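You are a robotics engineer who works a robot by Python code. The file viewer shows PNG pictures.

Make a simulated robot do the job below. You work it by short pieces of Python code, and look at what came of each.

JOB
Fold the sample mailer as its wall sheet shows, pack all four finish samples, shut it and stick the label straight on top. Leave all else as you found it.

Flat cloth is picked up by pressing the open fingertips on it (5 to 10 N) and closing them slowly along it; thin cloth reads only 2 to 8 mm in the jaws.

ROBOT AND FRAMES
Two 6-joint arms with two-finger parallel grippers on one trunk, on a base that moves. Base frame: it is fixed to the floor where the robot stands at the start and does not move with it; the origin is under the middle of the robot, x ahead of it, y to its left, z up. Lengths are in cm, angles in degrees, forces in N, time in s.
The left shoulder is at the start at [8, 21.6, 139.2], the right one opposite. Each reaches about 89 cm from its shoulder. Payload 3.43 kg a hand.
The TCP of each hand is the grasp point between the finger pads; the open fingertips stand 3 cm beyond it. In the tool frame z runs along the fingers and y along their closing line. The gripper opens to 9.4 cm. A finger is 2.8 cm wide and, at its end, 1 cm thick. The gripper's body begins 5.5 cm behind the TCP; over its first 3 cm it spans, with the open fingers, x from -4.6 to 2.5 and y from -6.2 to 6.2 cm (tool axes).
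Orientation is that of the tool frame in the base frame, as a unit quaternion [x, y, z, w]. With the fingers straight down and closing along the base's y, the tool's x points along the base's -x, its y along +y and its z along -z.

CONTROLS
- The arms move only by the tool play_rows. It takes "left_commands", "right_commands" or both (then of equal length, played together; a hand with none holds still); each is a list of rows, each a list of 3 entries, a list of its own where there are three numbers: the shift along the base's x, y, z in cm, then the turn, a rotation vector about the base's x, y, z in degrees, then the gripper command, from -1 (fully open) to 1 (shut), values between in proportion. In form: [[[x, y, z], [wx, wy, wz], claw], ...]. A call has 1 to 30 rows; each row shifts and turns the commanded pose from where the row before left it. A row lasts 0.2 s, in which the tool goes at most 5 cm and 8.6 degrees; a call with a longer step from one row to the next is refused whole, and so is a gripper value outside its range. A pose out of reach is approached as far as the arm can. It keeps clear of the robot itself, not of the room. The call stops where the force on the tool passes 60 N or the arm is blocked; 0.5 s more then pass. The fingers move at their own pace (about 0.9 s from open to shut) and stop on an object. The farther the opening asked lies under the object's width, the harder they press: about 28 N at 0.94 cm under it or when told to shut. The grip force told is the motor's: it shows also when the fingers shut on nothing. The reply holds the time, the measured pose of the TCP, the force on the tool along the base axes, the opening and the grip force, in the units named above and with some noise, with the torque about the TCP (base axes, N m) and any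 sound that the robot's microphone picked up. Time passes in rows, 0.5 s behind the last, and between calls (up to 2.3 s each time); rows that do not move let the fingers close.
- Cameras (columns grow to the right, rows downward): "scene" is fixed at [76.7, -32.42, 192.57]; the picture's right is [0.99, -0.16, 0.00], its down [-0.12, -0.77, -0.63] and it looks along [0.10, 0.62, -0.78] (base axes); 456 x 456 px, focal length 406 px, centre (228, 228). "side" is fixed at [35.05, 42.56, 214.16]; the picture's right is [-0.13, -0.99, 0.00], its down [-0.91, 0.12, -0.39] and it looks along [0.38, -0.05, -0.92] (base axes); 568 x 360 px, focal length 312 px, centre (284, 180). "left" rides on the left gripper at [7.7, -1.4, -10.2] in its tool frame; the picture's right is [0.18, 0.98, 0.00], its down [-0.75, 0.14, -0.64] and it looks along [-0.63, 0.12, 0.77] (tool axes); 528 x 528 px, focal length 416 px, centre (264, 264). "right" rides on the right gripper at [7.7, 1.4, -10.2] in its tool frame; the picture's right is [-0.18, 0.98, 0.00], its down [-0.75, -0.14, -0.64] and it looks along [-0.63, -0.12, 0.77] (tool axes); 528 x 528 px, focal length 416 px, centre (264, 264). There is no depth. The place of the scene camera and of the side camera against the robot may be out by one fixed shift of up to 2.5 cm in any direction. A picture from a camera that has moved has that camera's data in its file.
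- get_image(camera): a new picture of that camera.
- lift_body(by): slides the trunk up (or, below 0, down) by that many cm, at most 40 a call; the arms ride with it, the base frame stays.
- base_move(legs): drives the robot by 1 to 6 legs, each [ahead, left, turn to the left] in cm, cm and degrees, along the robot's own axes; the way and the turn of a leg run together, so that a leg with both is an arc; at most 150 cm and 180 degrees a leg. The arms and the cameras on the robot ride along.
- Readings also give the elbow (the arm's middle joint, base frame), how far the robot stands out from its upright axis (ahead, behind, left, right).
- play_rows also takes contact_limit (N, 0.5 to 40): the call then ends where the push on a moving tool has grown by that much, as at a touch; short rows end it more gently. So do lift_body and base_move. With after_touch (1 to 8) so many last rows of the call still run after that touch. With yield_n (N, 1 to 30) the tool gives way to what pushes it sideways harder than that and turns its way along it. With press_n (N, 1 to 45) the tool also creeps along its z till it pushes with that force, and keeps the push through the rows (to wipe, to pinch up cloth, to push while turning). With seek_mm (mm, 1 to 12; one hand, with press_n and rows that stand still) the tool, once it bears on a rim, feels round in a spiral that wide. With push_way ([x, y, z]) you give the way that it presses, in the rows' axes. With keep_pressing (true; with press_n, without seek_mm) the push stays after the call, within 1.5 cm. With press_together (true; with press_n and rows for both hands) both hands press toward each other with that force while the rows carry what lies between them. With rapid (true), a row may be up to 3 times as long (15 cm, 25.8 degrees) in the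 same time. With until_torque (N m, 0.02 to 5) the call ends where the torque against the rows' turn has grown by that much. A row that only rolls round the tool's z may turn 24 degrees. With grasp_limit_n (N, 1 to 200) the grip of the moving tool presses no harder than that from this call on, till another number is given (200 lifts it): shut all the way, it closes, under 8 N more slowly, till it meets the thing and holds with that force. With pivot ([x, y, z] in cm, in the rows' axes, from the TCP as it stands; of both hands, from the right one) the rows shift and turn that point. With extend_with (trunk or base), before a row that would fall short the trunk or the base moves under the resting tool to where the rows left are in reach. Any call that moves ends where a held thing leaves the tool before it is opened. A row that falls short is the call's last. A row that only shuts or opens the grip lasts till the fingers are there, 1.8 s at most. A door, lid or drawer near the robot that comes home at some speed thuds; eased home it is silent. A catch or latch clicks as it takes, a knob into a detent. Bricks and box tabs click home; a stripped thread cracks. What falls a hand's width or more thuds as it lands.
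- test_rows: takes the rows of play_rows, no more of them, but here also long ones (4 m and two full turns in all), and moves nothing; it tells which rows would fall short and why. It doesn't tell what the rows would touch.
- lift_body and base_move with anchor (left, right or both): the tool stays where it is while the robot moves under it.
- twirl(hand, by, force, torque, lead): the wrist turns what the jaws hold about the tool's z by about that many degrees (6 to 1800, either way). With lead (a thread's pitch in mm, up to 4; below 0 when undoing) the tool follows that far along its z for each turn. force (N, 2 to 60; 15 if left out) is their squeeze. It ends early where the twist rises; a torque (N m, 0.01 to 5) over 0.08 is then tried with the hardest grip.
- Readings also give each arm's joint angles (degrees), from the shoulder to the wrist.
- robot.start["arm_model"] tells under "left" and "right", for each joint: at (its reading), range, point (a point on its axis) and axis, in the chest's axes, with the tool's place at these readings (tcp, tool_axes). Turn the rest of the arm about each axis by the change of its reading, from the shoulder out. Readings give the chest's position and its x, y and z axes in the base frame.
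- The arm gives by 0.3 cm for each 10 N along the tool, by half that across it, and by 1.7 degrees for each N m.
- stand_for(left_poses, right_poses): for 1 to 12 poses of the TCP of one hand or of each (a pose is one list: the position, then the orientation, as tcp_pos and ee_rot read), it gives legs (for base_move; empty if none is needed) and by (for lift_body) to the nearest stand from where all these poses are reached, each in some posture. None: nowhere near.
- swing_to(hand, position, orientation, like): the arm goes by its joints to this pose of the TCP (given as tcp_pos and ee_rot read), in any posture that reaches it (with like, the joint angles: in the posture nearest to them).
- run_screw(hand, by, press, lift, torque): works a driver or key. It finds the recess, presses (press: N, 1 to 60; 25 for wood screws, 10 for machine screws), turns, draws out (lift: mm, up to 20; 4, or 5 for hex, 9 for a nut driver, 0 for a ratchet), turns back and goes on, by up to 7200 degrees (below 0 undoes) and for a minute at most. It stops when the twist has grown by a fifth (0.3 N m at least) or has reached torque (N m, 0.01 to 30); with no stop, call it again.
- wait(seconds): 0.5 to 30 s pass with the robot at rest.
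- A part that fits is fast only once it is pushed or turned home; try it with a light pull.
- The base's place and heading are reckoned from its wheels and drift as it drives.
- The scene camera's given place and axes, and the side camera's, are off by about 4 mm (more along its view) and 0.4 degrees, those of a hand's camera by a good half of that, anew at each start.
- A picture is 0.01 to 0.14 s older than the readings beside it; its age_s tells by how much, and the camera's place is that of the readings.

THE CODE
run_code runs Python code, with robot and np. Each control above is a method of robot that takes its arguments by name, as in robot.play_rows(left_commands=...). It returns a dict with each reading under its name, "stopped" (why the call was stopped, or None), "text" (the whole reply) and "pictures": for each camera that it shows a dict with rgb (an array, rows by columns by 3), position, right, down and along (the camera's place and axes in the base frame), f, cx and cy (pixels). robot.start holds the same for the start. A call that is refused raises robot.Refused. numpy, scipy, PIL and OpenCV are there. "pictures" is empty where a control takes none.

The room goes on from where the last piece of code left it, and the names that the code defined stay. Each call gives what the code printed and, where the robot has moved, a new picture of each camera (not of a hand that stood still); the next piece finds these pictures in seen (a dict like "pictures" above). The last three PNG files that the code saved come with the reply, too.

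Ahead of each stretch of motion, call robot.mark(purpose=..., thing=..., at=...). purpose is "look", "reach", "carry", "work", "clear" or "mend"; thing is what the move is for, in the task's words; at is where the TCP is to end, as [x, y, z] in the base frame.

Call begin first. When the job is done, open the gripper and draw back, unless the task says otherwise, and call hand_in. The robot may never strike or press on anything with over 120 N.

Request:
begin()

```text
The code runs in /workdir/runs/start0.
clock: 0.0
left_tcp_pos: [31.91, 43.12, 92.07]
left_ee_rot: [-0.001, 1.0, 0.0, 0.001]
left_force: [0.2, -0.5, 0.0]
left_wrist_torque: [-0.02, -0.01, -0.02]
left_width: 9.41
left_grip_force: 0.0
left_joint angles: [42.0, -3.1, 0.0, 117.6, 0.1, -114.4, -42.0]
left_elbow: [9.31, 22.61, 102.52]
right_tcp_pos: [53.0, 3.14, 94.3]
right_ee_rot: [0.0, 1.0, 0.0, 0.0]
right_force: [0.6, -0.1, -1.1]
right_wrist_torque: [0.0, 0.01, -0.02]
right_width: 9.38
right_grip_force: 0.0
right_joint angles: [-28.7, 27.4, 0.0, 80.4, 0.0, -107.8, 28.7]
right_elbow: [25.37, -11.96, 108.68]
trunk travel left (down, up): [-72.3, 11.7]
robot x, y, heading: [0.24, 0.35, 0.4]
stands out: [58.2, 33.2, 49.3, 31.0]
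chest position: [0.05, 0.0, 139.17]
chest axes: [[1.0, 0.0, -0.0002], [0.0, 1.0, -0.0001], [0.0002, 0.0001, 1.0]]
at 0 s; pictures: scene, right, left, side
```

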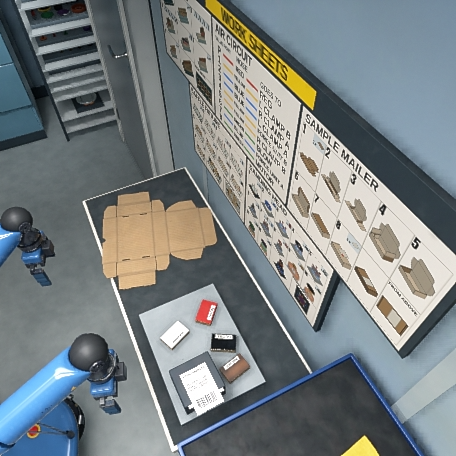

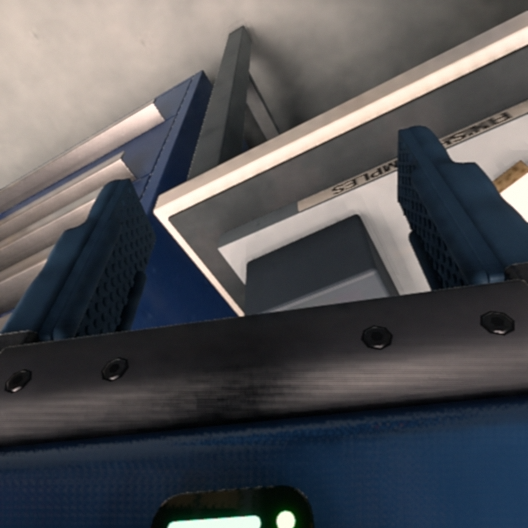

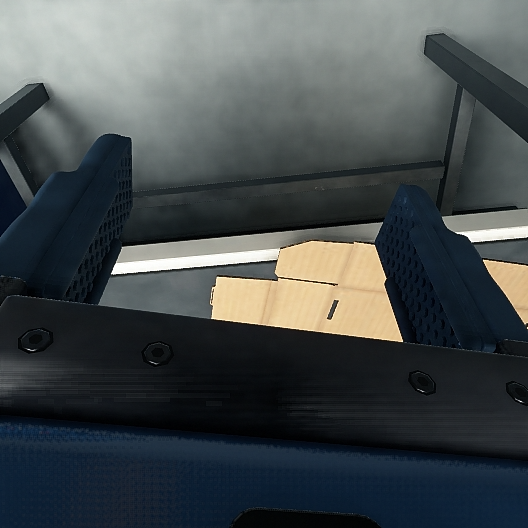

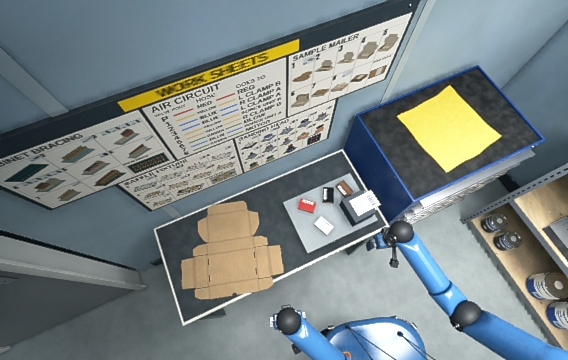

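```python
from PIL import Image
import cv2
print(robot.start.keys())
P=robot.start['pictures']
for k,v in P.items(): print(k,{a:b for a,b in v.items() if a!='rgb'})
def crop(p,box,s,name):
    im=Image.fromarray(np.asarray(p['rgb']).astype(np.uint8)).crop(box)
    im=im.resize((im.width*s,im.height*s),Image.LANCZOS); im.save(name)
crop(P['scene'],(270,90,456,360),4,'a.png')
crop(P['scene'],(70,160,290,430),4,'b.png')
crop(P['side'],(140,130,410,340),4,'c.png')
print(robot.start['arm_model'])
```

```text
dict_keys(['stopped', 'text', 'clock', 'left_tcp_pos', 'left_ee_rot', 'left_force', 'left_wrist_torque', 'left_width', 'left_grip_force', 'left_joint angles', 'left_elbow', 'right_tcp_pos', 'right_ee_rot', 'right_force', 'right_wrist_torque', 'right_width', 'right_grip_force', 'right_joint angles', 'right_elbow', 'trunk travel left (down, up)', 'robot x, y, heading', 'stands out', 'chest position', 'chest axes', 'pictures', 'arm_model'])
scene {'position': array([ 76.7 , -32.42, 192.57]), 'right': array([ 0.9873, -0.1589,  0.    ]), 'down': array([-0.1239, -0.77  , -0.6259]), 'along': array([ 0.0994,  0.6179, -0.7799]), 'f': 406.0, 'cx': 228.0, 'cy': 228.0, 'age_s': 0.042}
right {'position': array([ 45.4 ,   4.58, 104.5 ]), 'right': array([1.835e-01, 9.830e-01, 7.000e-04]), 'down': array([ 0.7535, -0.141 ,  0.6422]), 'along': array([ 0.6314, -0.1173, -0.7666]), 'f': 415.8, 'cx': 264.0, 'cy': 264.0, 'age_s': 0.03}
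left {'position': array([ 24.29,  41.71, 102.24]), 'right': array([-1.856e-01,  9.826e-01, -7.000e-04]), 'down': array([0.7529, 0.1427, 0.6425]), 'along': array([ 0.6315,  0.1187, -0.7662]), 'f': 415.8, 'cx': 264.0, 'cy': 264.0, 'age_s': 0.04}
side {'position': array([ 35.05,  42.56, 214.16]), 'right': array([-0.1319, -0.9913,  0.    ]), 'down': array([-0.9136,  0.1215, -0.3879]), 'along': array([ 0.3845, -0.0512, -0.9217]), 'f': 311.5, 'cx': 284.0, 'cy': 180.0, 'age_s': 0.041}
{'left': {'at': [42.04, -3.15, 0.0, 117.64, 0.05, -114.43, -41.96], 'range': [[-107.0, 107.0], [-66.0, 124.0], [0.0, 0.0], [2.0, 147.0], [-164.0, 164.0], [-115.0, 115.0], [-172.0, 172.0]], 'point': [[7.97, 21.55, 10.21], [7.97, 21.55, 0.02], [7.53, 21.15, -10.83], [9.25, 22.7, -36.37], [17.26, 29.92, -35.52], [31.85, 43.07, -26.56], [31.86, 43.08, -33.56]], 'axis': [[-0.0002, -0.0001, 1.0], [0.6696, -0.7427, 0.0001], [0.0, 0.0, 0.0], [0.6696, -0.7427, 0.0001], [-0.6758, -0.6093, -0.4148], [0.6693, -0.743, 0.0009], [-0.0016, -0.0002, 1.0]], 'slides': [False, False, False, False, False, False, False], 'tcp': [31.88, 43.08, -47.06], 'tool_axes': [[-1.0, -0.0009, -0.0016], [-0.0009, 1.0, 0.0002], [0.0016, 0.0002, -1.0]]}, 'right': {'at': [-28.72, 27.43, 0.0, 80.36, 0.0, -107.78, 28.73], 'range': [[-107.0, 107.0], [-66.0, 124.0], [0.0, 0.0], [2.0, 147.0], [-164.0, 164.0], [-115.0, 115.0], [-172.0, 172.0]], 'point': [[7.97, -21.58, 10.21], [7.97, -21.58, 0.02], [12.37, -19.17, -9.63], [25.5, -11.97, -30.44], [34.98, -6.78, -30.86], [53.01, 3.1, -24.26], [53.01, 3.1, -31.26]], 'axis': [[0.0002, 0.0001, -1.0], [0.4806, -0.877, 0.0], [0.0, 0.0, 0.0], [0.4806, -0.877, 0.0], [0.835, 0.4576, 0.3057], [0.4806, -0.877, 0.0001], [0.0003, 0.0001, -1.0]], 'slides': [False, False, False, False, False, False, False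], 'tcp': [53.02, 3.11, -44.76], 'tool_axes': [[-1.0, 0.0001, -0.0003], [0.0001, 1.0, 0.0001], [0.0003, 0.0001, -1.0]]}}
at 0 s; pictures: a.png, b.png, c.png
```

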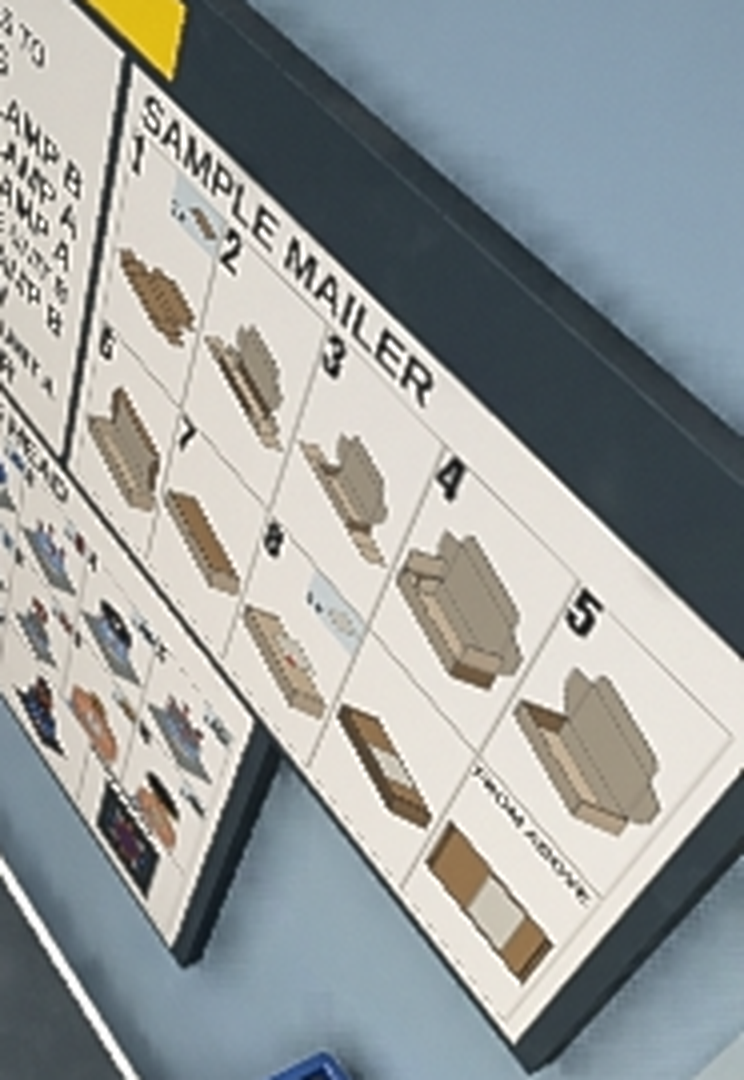

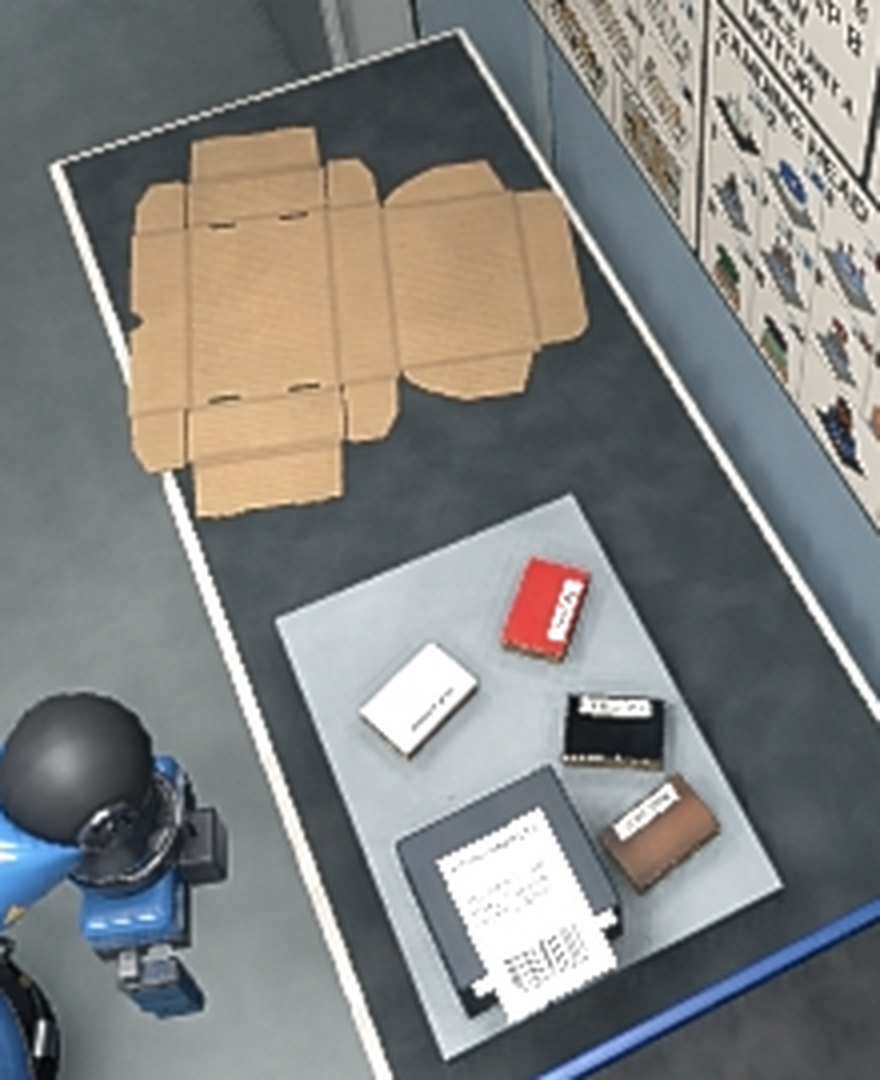

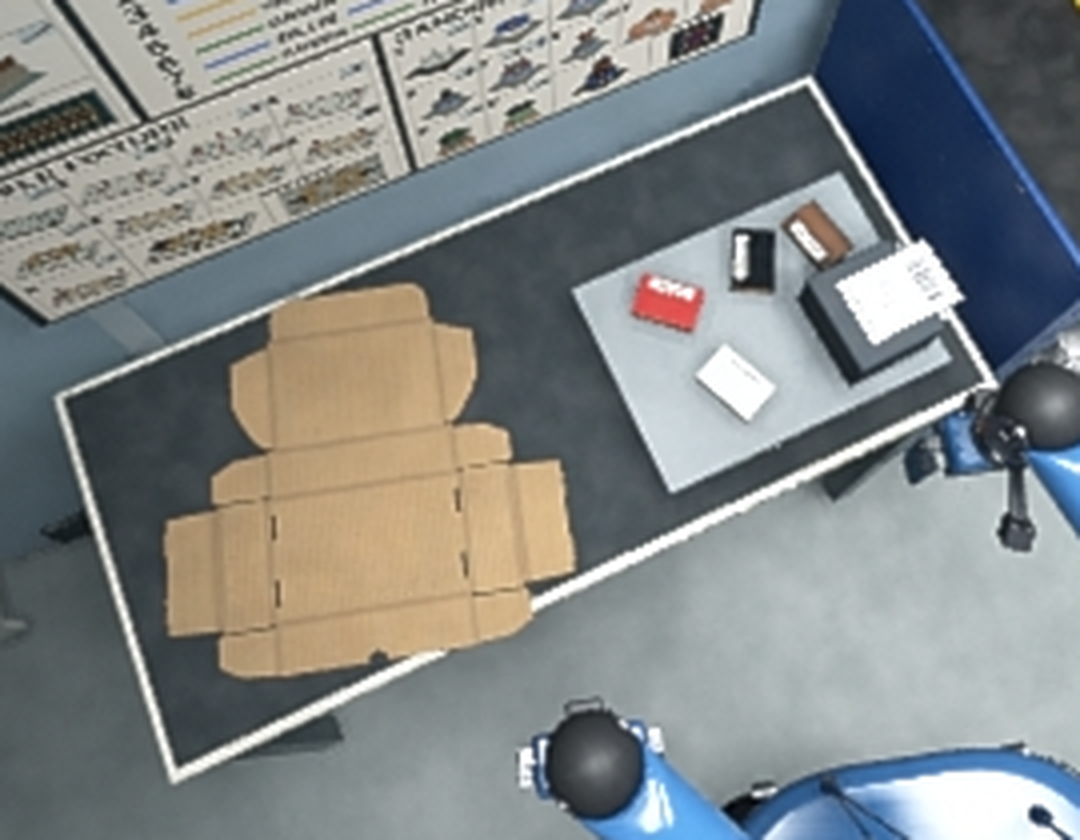

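```python
def ray(p,u,v):
    d=np.array(p['along'])+np.array(p['right'])*(u-p['cx'])/p['f']+np.array(p['down'])*(v-p['cy'])/p['f']
    return np.array(p['position'],float),d/np.linalg.norm(d)
def tri(*obs):
    A=np.zeros((3,3));b=np.zeros(3);R=[]
    for p,u,v in obs:
        o,d=ray(p,u,v);M=np.eye(3)-np.outer(d,d);A+=M;b+=M@o;R.append((o,M))
    x=np.linalg.solve(A,b)
    return x,[float(np.linalg.norm(M@(x-o))) for o,M in R]
def onz(p,u,v,z):
    o,d=ray(p,u,v);return o+d*(z-o[2])/d[2]
def proj(p,X):
    X=np.asarray(X,float)-np.array(p['position'])
    z=X@np.array(p['along'])
    return np.stack([p['cx']+p['f']*(X@np.array(p['right']))/z,p['cy']+p['f']*(X@np.array(p['down']))/z],-1)
def getp(cam):
    r=robot.get_image(camera=cam); return r['pictures'][cam]
def avg(cam,n=8):
    ps=[getp(cam) for i in range(n)]
    p=dict(ps[-1]);p['rgb']=np.mean([np.asarray(q['rgb'],float) for q in ps],0);return p
S=avg('scene',10);D=avg('side',10)
sc=lambda x,y:(S,70+x/4,160+y/4)
sd=lambda x,y:(D,140+x/4,130+y/4)
pairs={'tabFL':((54,165),(175,780)),'tabBL':((462,32),(57,398)),'matFL':((277,621),(672,492)),'matBL':((571,494),(573,291)),'matBR':((783,885),(838,173)),
'slot1':((222,226),(278,594)),'slot2':((293,216),(274,527)),'slot3':((224,399),(465,564)),'slot4':((304,387),(458,498)),'notch':((138,320),(379,655)),
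'disp_top':((552,766),(800,293)),'disp_top2':((398,847),(858,370)),'lab1':((437,862),(872,345)),'lab2':((541,807),(835,286)),'lab3':((508,1020),(963,298)),'lab4':((618,965),(922,240))}
for k,(a,b) in pairs.items():
    x,e=tri(sc(*a),sd(*b));print(k,x.round(1),np.round(e,2))
src=np.float32([[270+131/4,90+62/4],[270+744/4+2,90+655/4+1],[270+520/4,90+1045/4],[270+66/4,90+462/4]])
dst=np.float32([[0,0],[1400,0],[1400,760],[0,760]])
H=cv2.getPerspectiveTransform(src,dst)
Image.fromarray(cv2.warpPerspective(S['rgb'].astype(np.float32),H,(1400,760),flags=cv2.INTER_CUBIC).clip(0,255).astype(np.uint8)).save('a.png')
crop(D,(280,0,420,120),8,'b.png')
```

```text
tabFL [36.2 84.7 72.7] [1.06 1.06]
tabBL [78.4 98.  72.1] [0.9 0.9]
matFL [57.7 29.4 75.8] [0.83 0.83]
matBL [82.1 37.  75.9] [0.79 0.79]
matBR [92.7  3.1 76. ] [0.66 0.66]
slot1 [53.  73.2 73.5] [0.95 0.95]
slot2 [60.  73.2 73.8] [0.78 0.78]
slot3 [53.3 52.8 73.8] [0.81 0.81]
slot4 [60.4 52.8 74. ] [0.76 0.76]
notch [45.4 62.8 73.8] [0.99 0.99]
disp_top [77.2 12.1 80.9] [1.15 1.15]
disp_top2 [66.7  7.8 82.4] [0.57 0.57]
lab1 [69.1  6.  83.3] [0.72 0.72]
lab2 [76.4  8.5 83.3] [0.79 0.79]
lab3 [72.7 -4.8 84.3] [0.69 0.69]
lab4 [80.2 -2.4 83.4] [0.56 0.56]
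at 0 s; pictures: a.png, b.png
```

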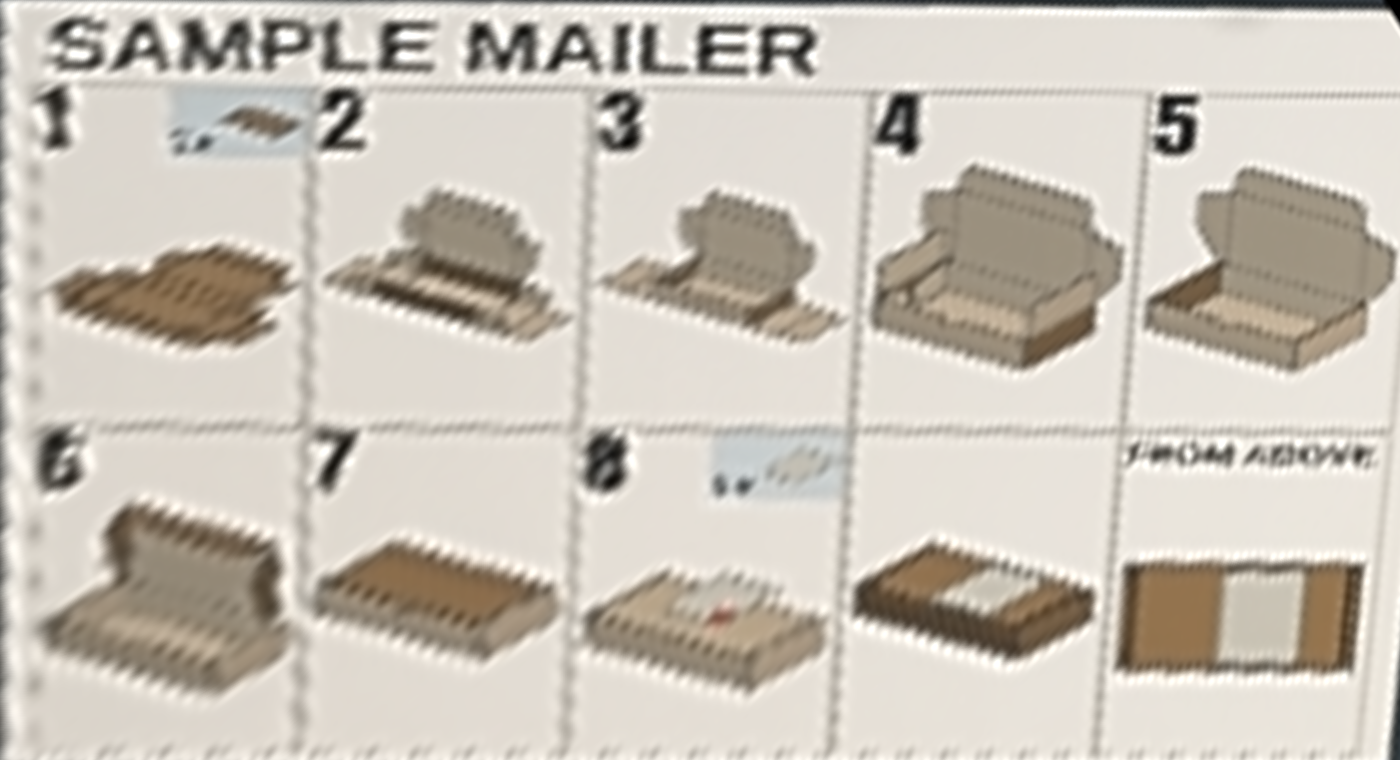

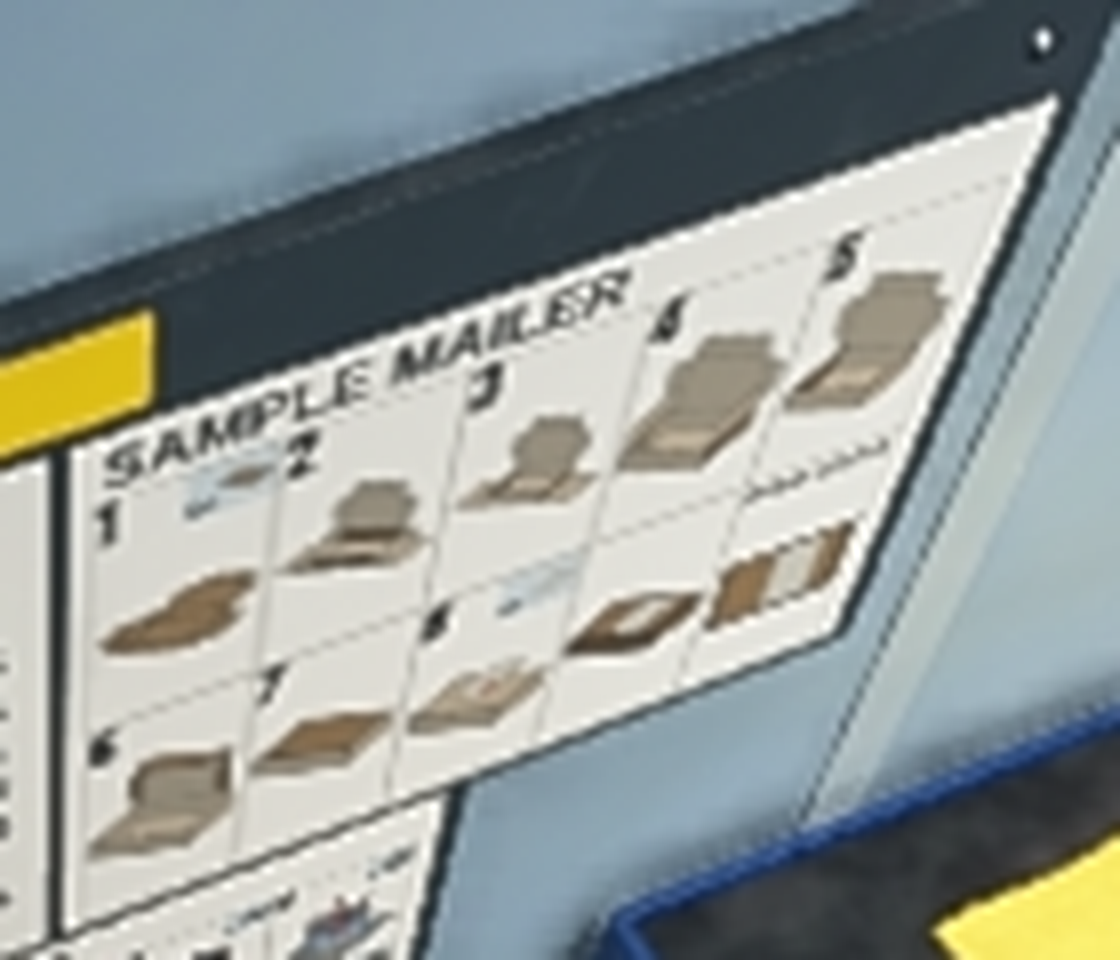

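```python
def topview(p,z,x0,x1,y0,y1,s=15,name=None,grid=5):
    # picture up = +x, left = +y
    W=int((y1-y0)*s);Hh=int((x1-x0)*s)
    yy,xx=np.meshgrid(y1-(np.arange(W)+.5)/s,x1-(np.arange(Hh)+.5)/s)
    X=np.stack([xx,yy,np.full_like(xx,z)],-1)
    uv=proj(p,X).astype(np.float32)
    im=cv2.remap(np.asarray(p['rgb'],np.float32),uv[...,0]-0.5,uv[...,1]-0.5,cv2.INTER_CUBIC).clip(0,255).astype(np.uint8).copy()
    if grid:
        for x in np.arange(np.ceil(x0/grid)*grid,x1,grid):
            r=int((x1-x)*s);cv2.line(im,(0,r),(12,r),(0,255,255),1);cv2.putText(im,'%g'%x,(14,r+4),0,0.4,(0,255,255),1)
            for y in np.arange(np.ceil(y0/grid)*grid,y1,grid):
                c=int((y1-y)*s);cv2.circle(im,(c,r),1,(0,0,255),-1)
        for y in np.arange(np.ceil(y0/grid)*grid,y1,grid):
            c=int((y1-y)*s);cv2.line(im,(c,0),(c,12),(0,255,255),1);cv2.putText(im,'%g'%y,(c-8,24),0,0.4,(0,255,255),1)
    if name: Image.fromarray(im).save(name)
    return im
topview(S,74.5,35,95,33,93,16,'a.png');topview(D,74.5,35,95,33,93,16,'b.png')
L0=avg('left',4);Image.fromarray(L0['rgb'].astype(np.uint8)).crop((180,200,528,370)).resize((348*3,510),Image.LANCZOS).save('c.png')
```

```text
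at 0 s; pictures: a.png, b.png, c.png
```

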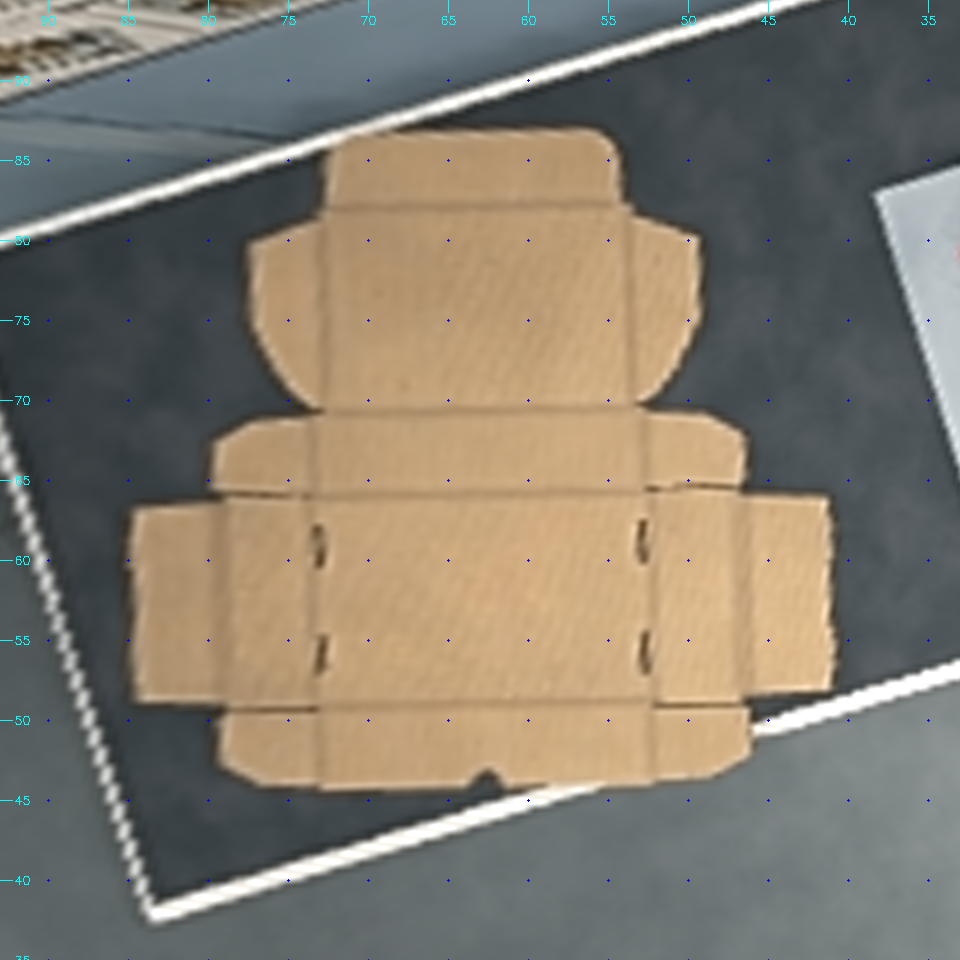

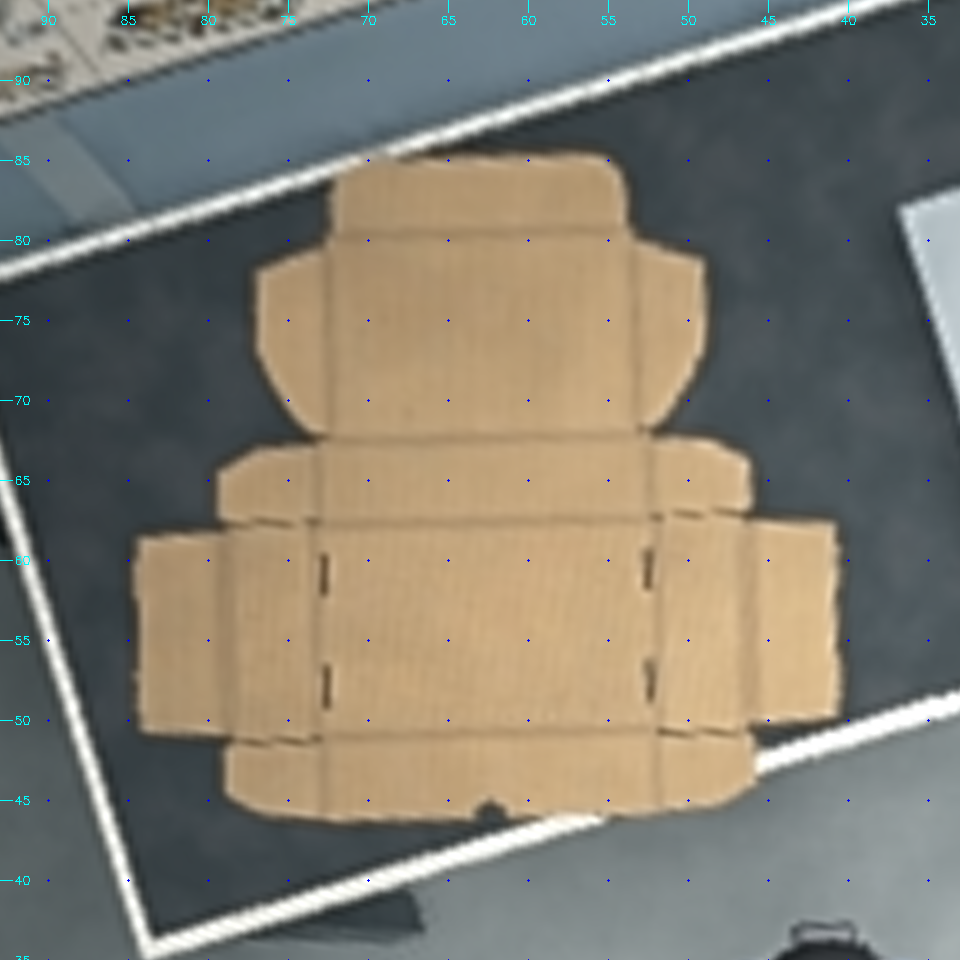

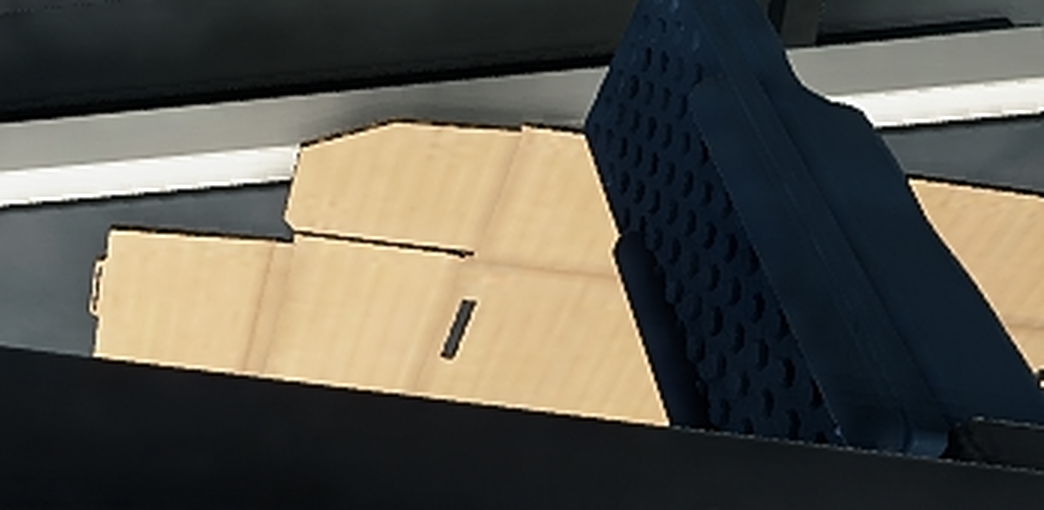

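```python
lc=lambda x,y:(L0,180+x/3,200+y/3)
tv=lambda p,c,r:(p,*proj(p,[95-r/16,93-c/16,74.5]))
for k,l,s,d in [('slot3',(458,328),(645,653),(650,680)),('cornerFR',(472,257),(653,704),(660,731)),('innerFR',(110,229),(832,689),(840,716)),('earcorner',(299,145),(752,752),(757,782)),('fw corner',(525,127),(653,783),(661,814))]:
    print(k,[np.round(a,1) for a in tri(lc(*l),tv(S,*s))],[np.round(a,1) for a in tri(lc(*l),tv(D,*d))],[np.round(a,1) for a in tri(tv(S,*s),tv(D,*d))])
for z in (73,74,75,76):
    print(z,onz(*lc(458,328),z).round(2),onz(*lc(472,257),z).round(2),onz(*tv(S,645,653),z).round(2),onz(*tv(D,650,680),z).round(2))
R0=avg('right',4)
Image.fromarray(R0['rgb'].astype(np.uint8)).rotate(180).resize((1056,1056),Image.LANCZOS).save('a.png')
Image.fromarray(L0['rgb'].astype(np.uint8)).rotate(180).resize((1056,1056),Image.LANCZOS).save('b.png')
topview(S,75.5,50,100,-10,42,18,'c.png');
```

```text
slot3 [array([53.7, 54.4, 72.2]), array([0.1, 0.1])] [array([52.3, 53.1, 74. ]), array([0.7, 0.7])] [array([53.3, 52.8, 73.8]), array([0.8, 0.8])]
cornerFR [array([50.5, 54. , 72.1]), array([0.1, 0.1])] [array([49. , 52.5, 74.2]), array([0.8, 0.8])] [array([50.1, 52.2, 73.9]), array([0.8, 0.8])]
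innerFR [array([51.4, 42.2, 72.3]), array([0.1, 0.1])] [array([50.3, 41.3, 73.5]), array([0.8, 0.8])] [array([51.1, 40.9, 74. ]), array([0.9, 0.9])]
earcorner [array([47.3, 47.6, 71.8]), array([0.1, 0.1])] [array([46. , 46.4, 73.7]), array([0.7, 0.7])] [array([47. , 46.1, 73.7]), array([0.9, 0.9])]
fw corner [array([45.3, 54.2, 71.7]), array([0., 0.])] [array([43.8, 52.3, 74.5]), array([0.8, 0.8])] [array([45. , 52.2, 73.8]), array([1., 1.])]
73 [52.97 54.16 73.  ] [49.75 53.66 73.  ] [53.89 53.76 73.  ] [52.69 52.47 73.  ]
74 [51.99 53.74 74.  ] [48.88 53.25 74.  ] [54.08 53.04 74.  ] [52.56 52.4  74.  ]
75 [51.01 53.31 75.  ] [48.   52.84 75.  ] [54.27 52.32 75.  ] [52.44 52.33 75.  ]
76 [50.03 52.89 76.  ] [47.13 52.43 76.  ] [54.46 51.6  76.  ] [52.31 52.26 76.  ]
at 0 s; pictures: a.png, b.png, c.png
```

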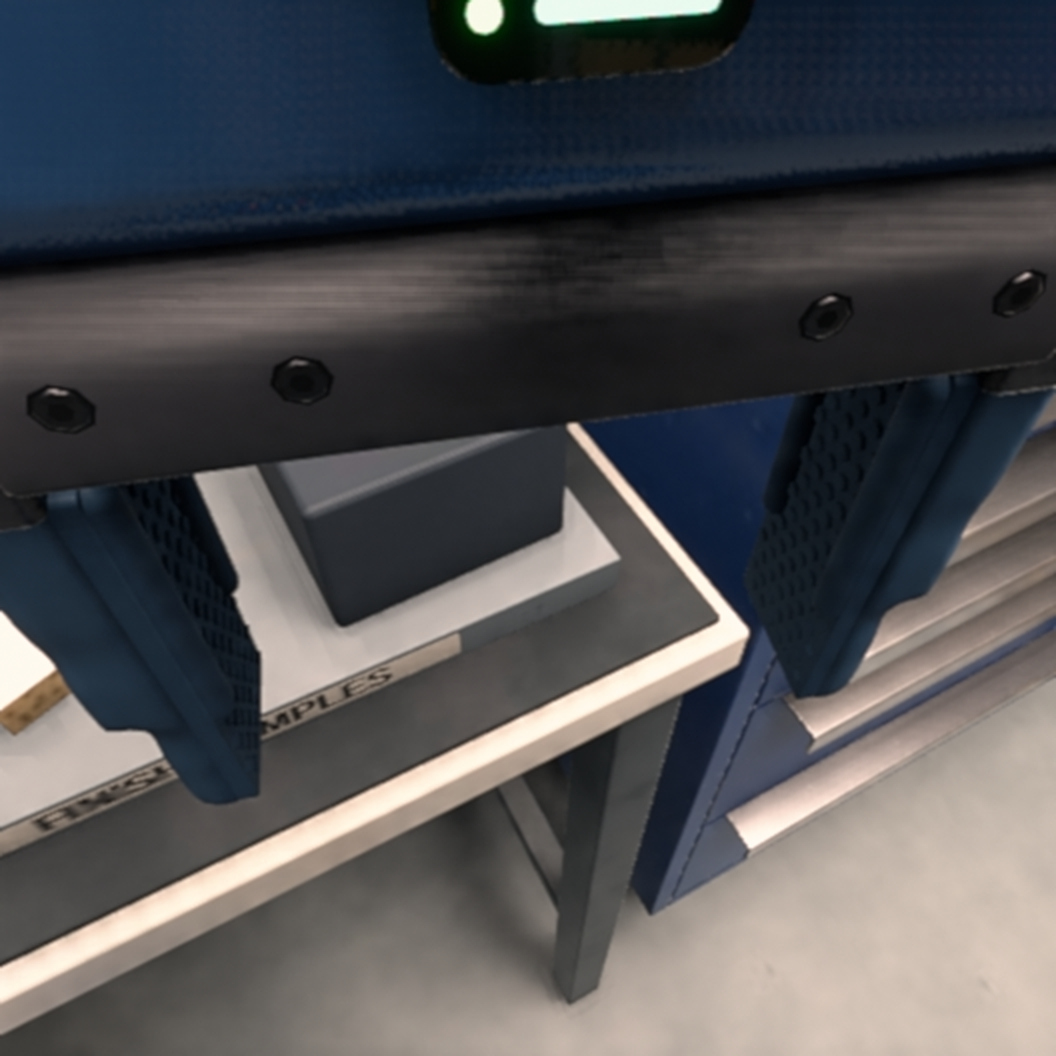

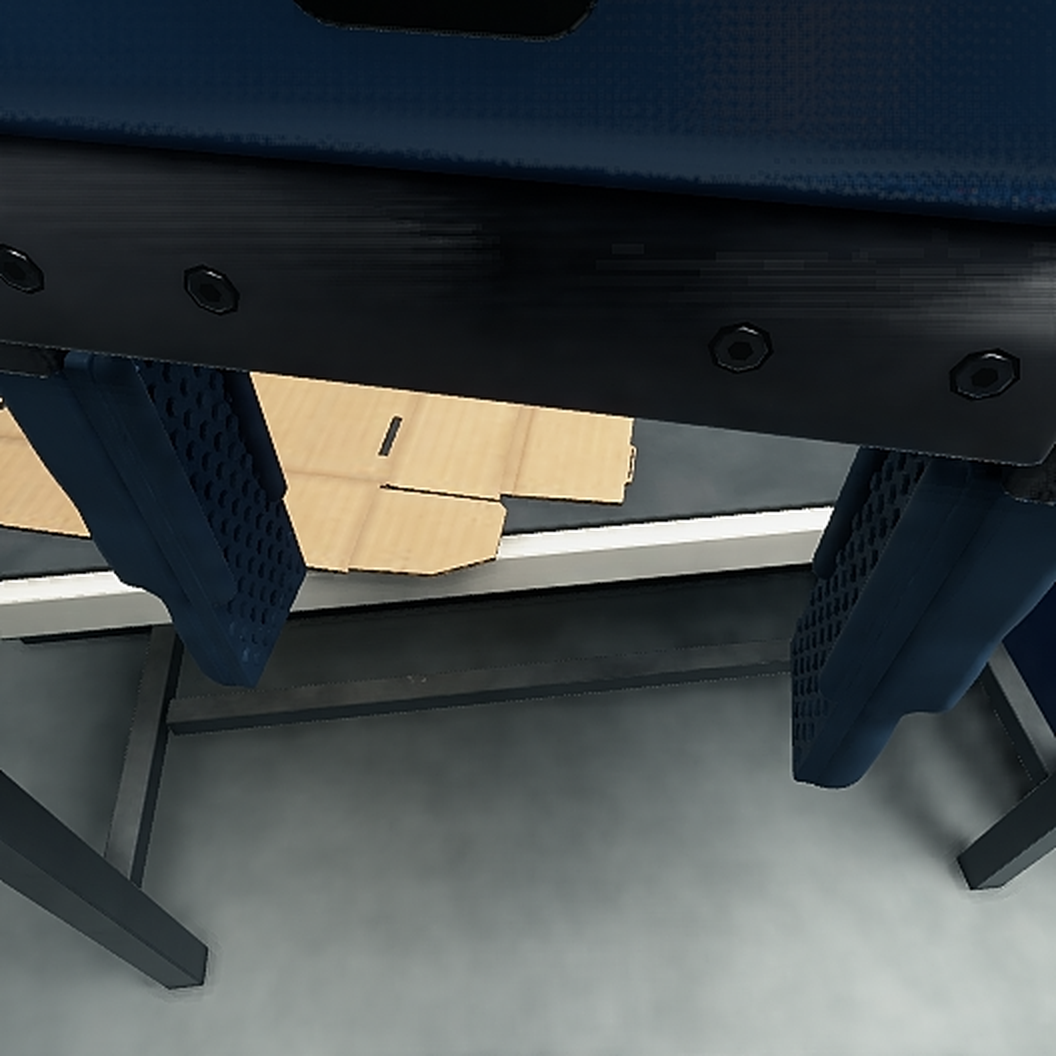

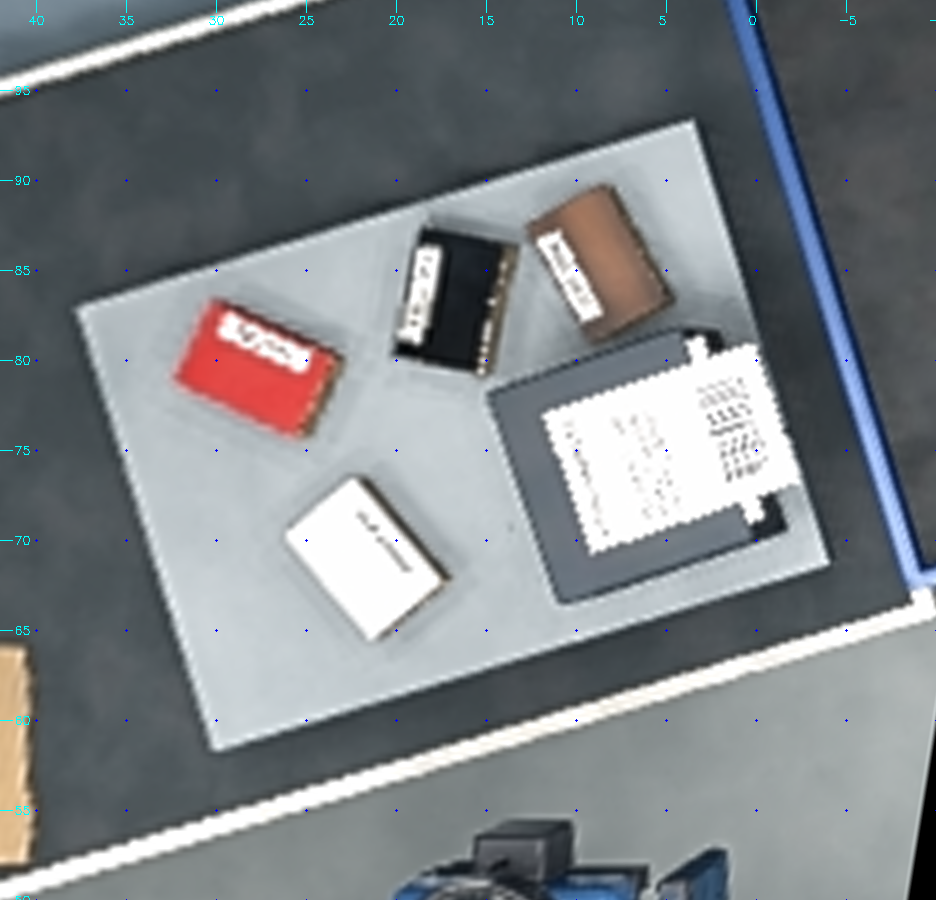

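```python
from scipy.spatial.transform import Rotation as Rot
st=robot.start
def toolcam(p,pos,q):
    R=Rot.from_quat(q).as_matrix()
    o=dict(p);o['position']=R.T@(np.array(p['position'])-np.array(pos))
    for k in('right','down','along'):o[k]=R.T@np.array(p[k])
    return o
Lt=toolcam(L0,st['left_tcp_pos'],st['left_ee_rot']);Rt=toolcam(R0,st['right_tcp_pos'],st['right_ee_rot'])
print({k:Lt[k] for k in('position','right','down','along')})
def planeview(p,y,name,s=60):
    xs=np.arange(-4,4,1/s);zs=np.arange(-7,4.5,1/s)
    xx,zz=np.meshgrid(xs,zs);X=np.stack([xx,np.full_like(xx,y),zz],-1)
    uv=proj(p,X).astype(np.float32)
    im=cv2.remap(np.asarray(p['rgb'],np.float32),uv[...,0]-.5,uv[...,1]-.5,cv2.INTER_CUBIC)
    im=(255*(im.clip(0,255)/255)**0.55).astype(np.uint8).copy()
    for x in range(-4,4):
        for z in range(-7,5):
            cv2.circle(im,(int((x+4)*s),int((z+7)*s)),2,(255,0,0) if x and z else (255,255,0),-1)
    return im
Image.fromarray(np.hstack([planeview(Lt,4.7,0),planeview(Lt,-4.7,0),planeview(Rt,-4.7,0)])).save('a.png')
```

```text
{'position': array([  7.60244956,  -1.39477755, -10.18522245]), 'right': array([1.83635462e-01, 9.82969235e-01, 3.30764538e-04]), 'down': array([-0.75446739,  0.14119263, -0.64099263]), 'along': array([-0.63020248,  0.1174383 ,  0.7674617 ])}
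at 0 s; pictures: a.png
```

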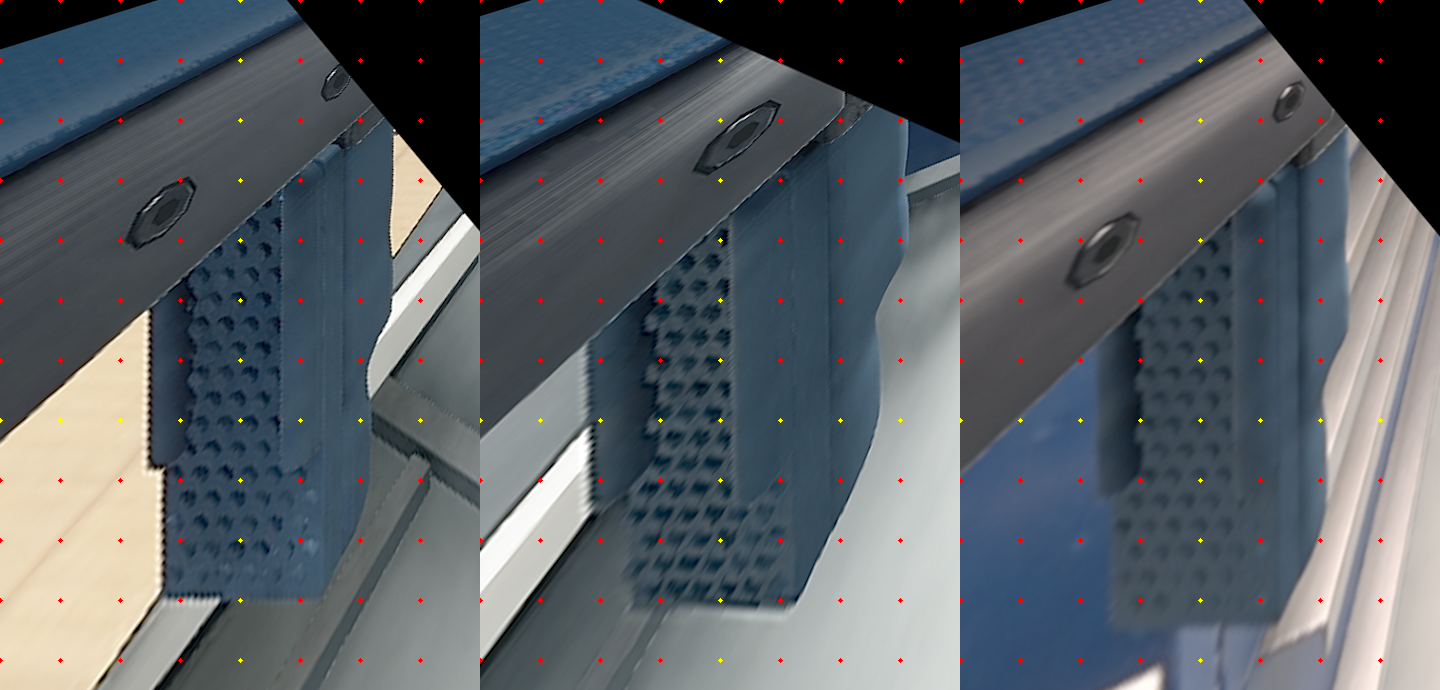

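```python
topview(D,0,-20,130,-40,160,5,'a.png',grid=10)
crop(D,(0,180,460,360),3,'b.png')
l2=lambda x,y:(L0,528-x/2,528-y/2)
for k,a in dict(footL=(190,985),footR=(985,885)).items(): print(k,onz(*l2(*a),0).round(1))
r2=lambda x,y:(R0,528-x/2,528-y/2)
print(onz(*r2(575,1000),0).round(1))
print(tri(r2(745,632),(D,140+995/4,130+383/4)))
print(tri(r2(617,560),(S,70+448/4,160+1060/4)), tri(r2(617,560),(D,140+952/4,130+357/4)))
print(tri(r2(310,518),(S,70+398/4,160+847/4)))
q=[0,1,0,0]
print(robot.stand_for(left_poses=[[57,88,77]+q,[57,63,77]+q,[68,80,77]+q],right_poses=[[44,60,77]+q,[57,38,77]+q,[78,48,77]+q]))
```

```text
footL [37.3 81.9  0. ]
footR [64.6 -5.7  0. ]
[63.3 -4.   0. ]
(array([ 65.44902011, -10.74504919,  69.87802261]), [0.7140371366989305, 0.7140371366989309])
(array([68.57004698, -3.77638997, 73.27272072]), [0.2667767794242409, 0.2667767794242296]) (array([67.88254753, -4.64288452, 74.48075042]), [0.9660253151613472, 0.9660253151613415])
(array([67.02081631,  8.84196877, 80.62338813]), [0.10395114747216819, 0.10395114747217905])
{'stopped': None, 'text': 'legs: [[22.5, 30.0, 0.0], [0.0, 0.0, 30.0]]\nby: -10.0', 'legs': [[22.5, 30.0, 0.0], [0.0, 0.0, 30.0]], 'by': -10.0, 'pictures': {}}
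at 0 s; pictures: scene, side, a.png, b.png
```

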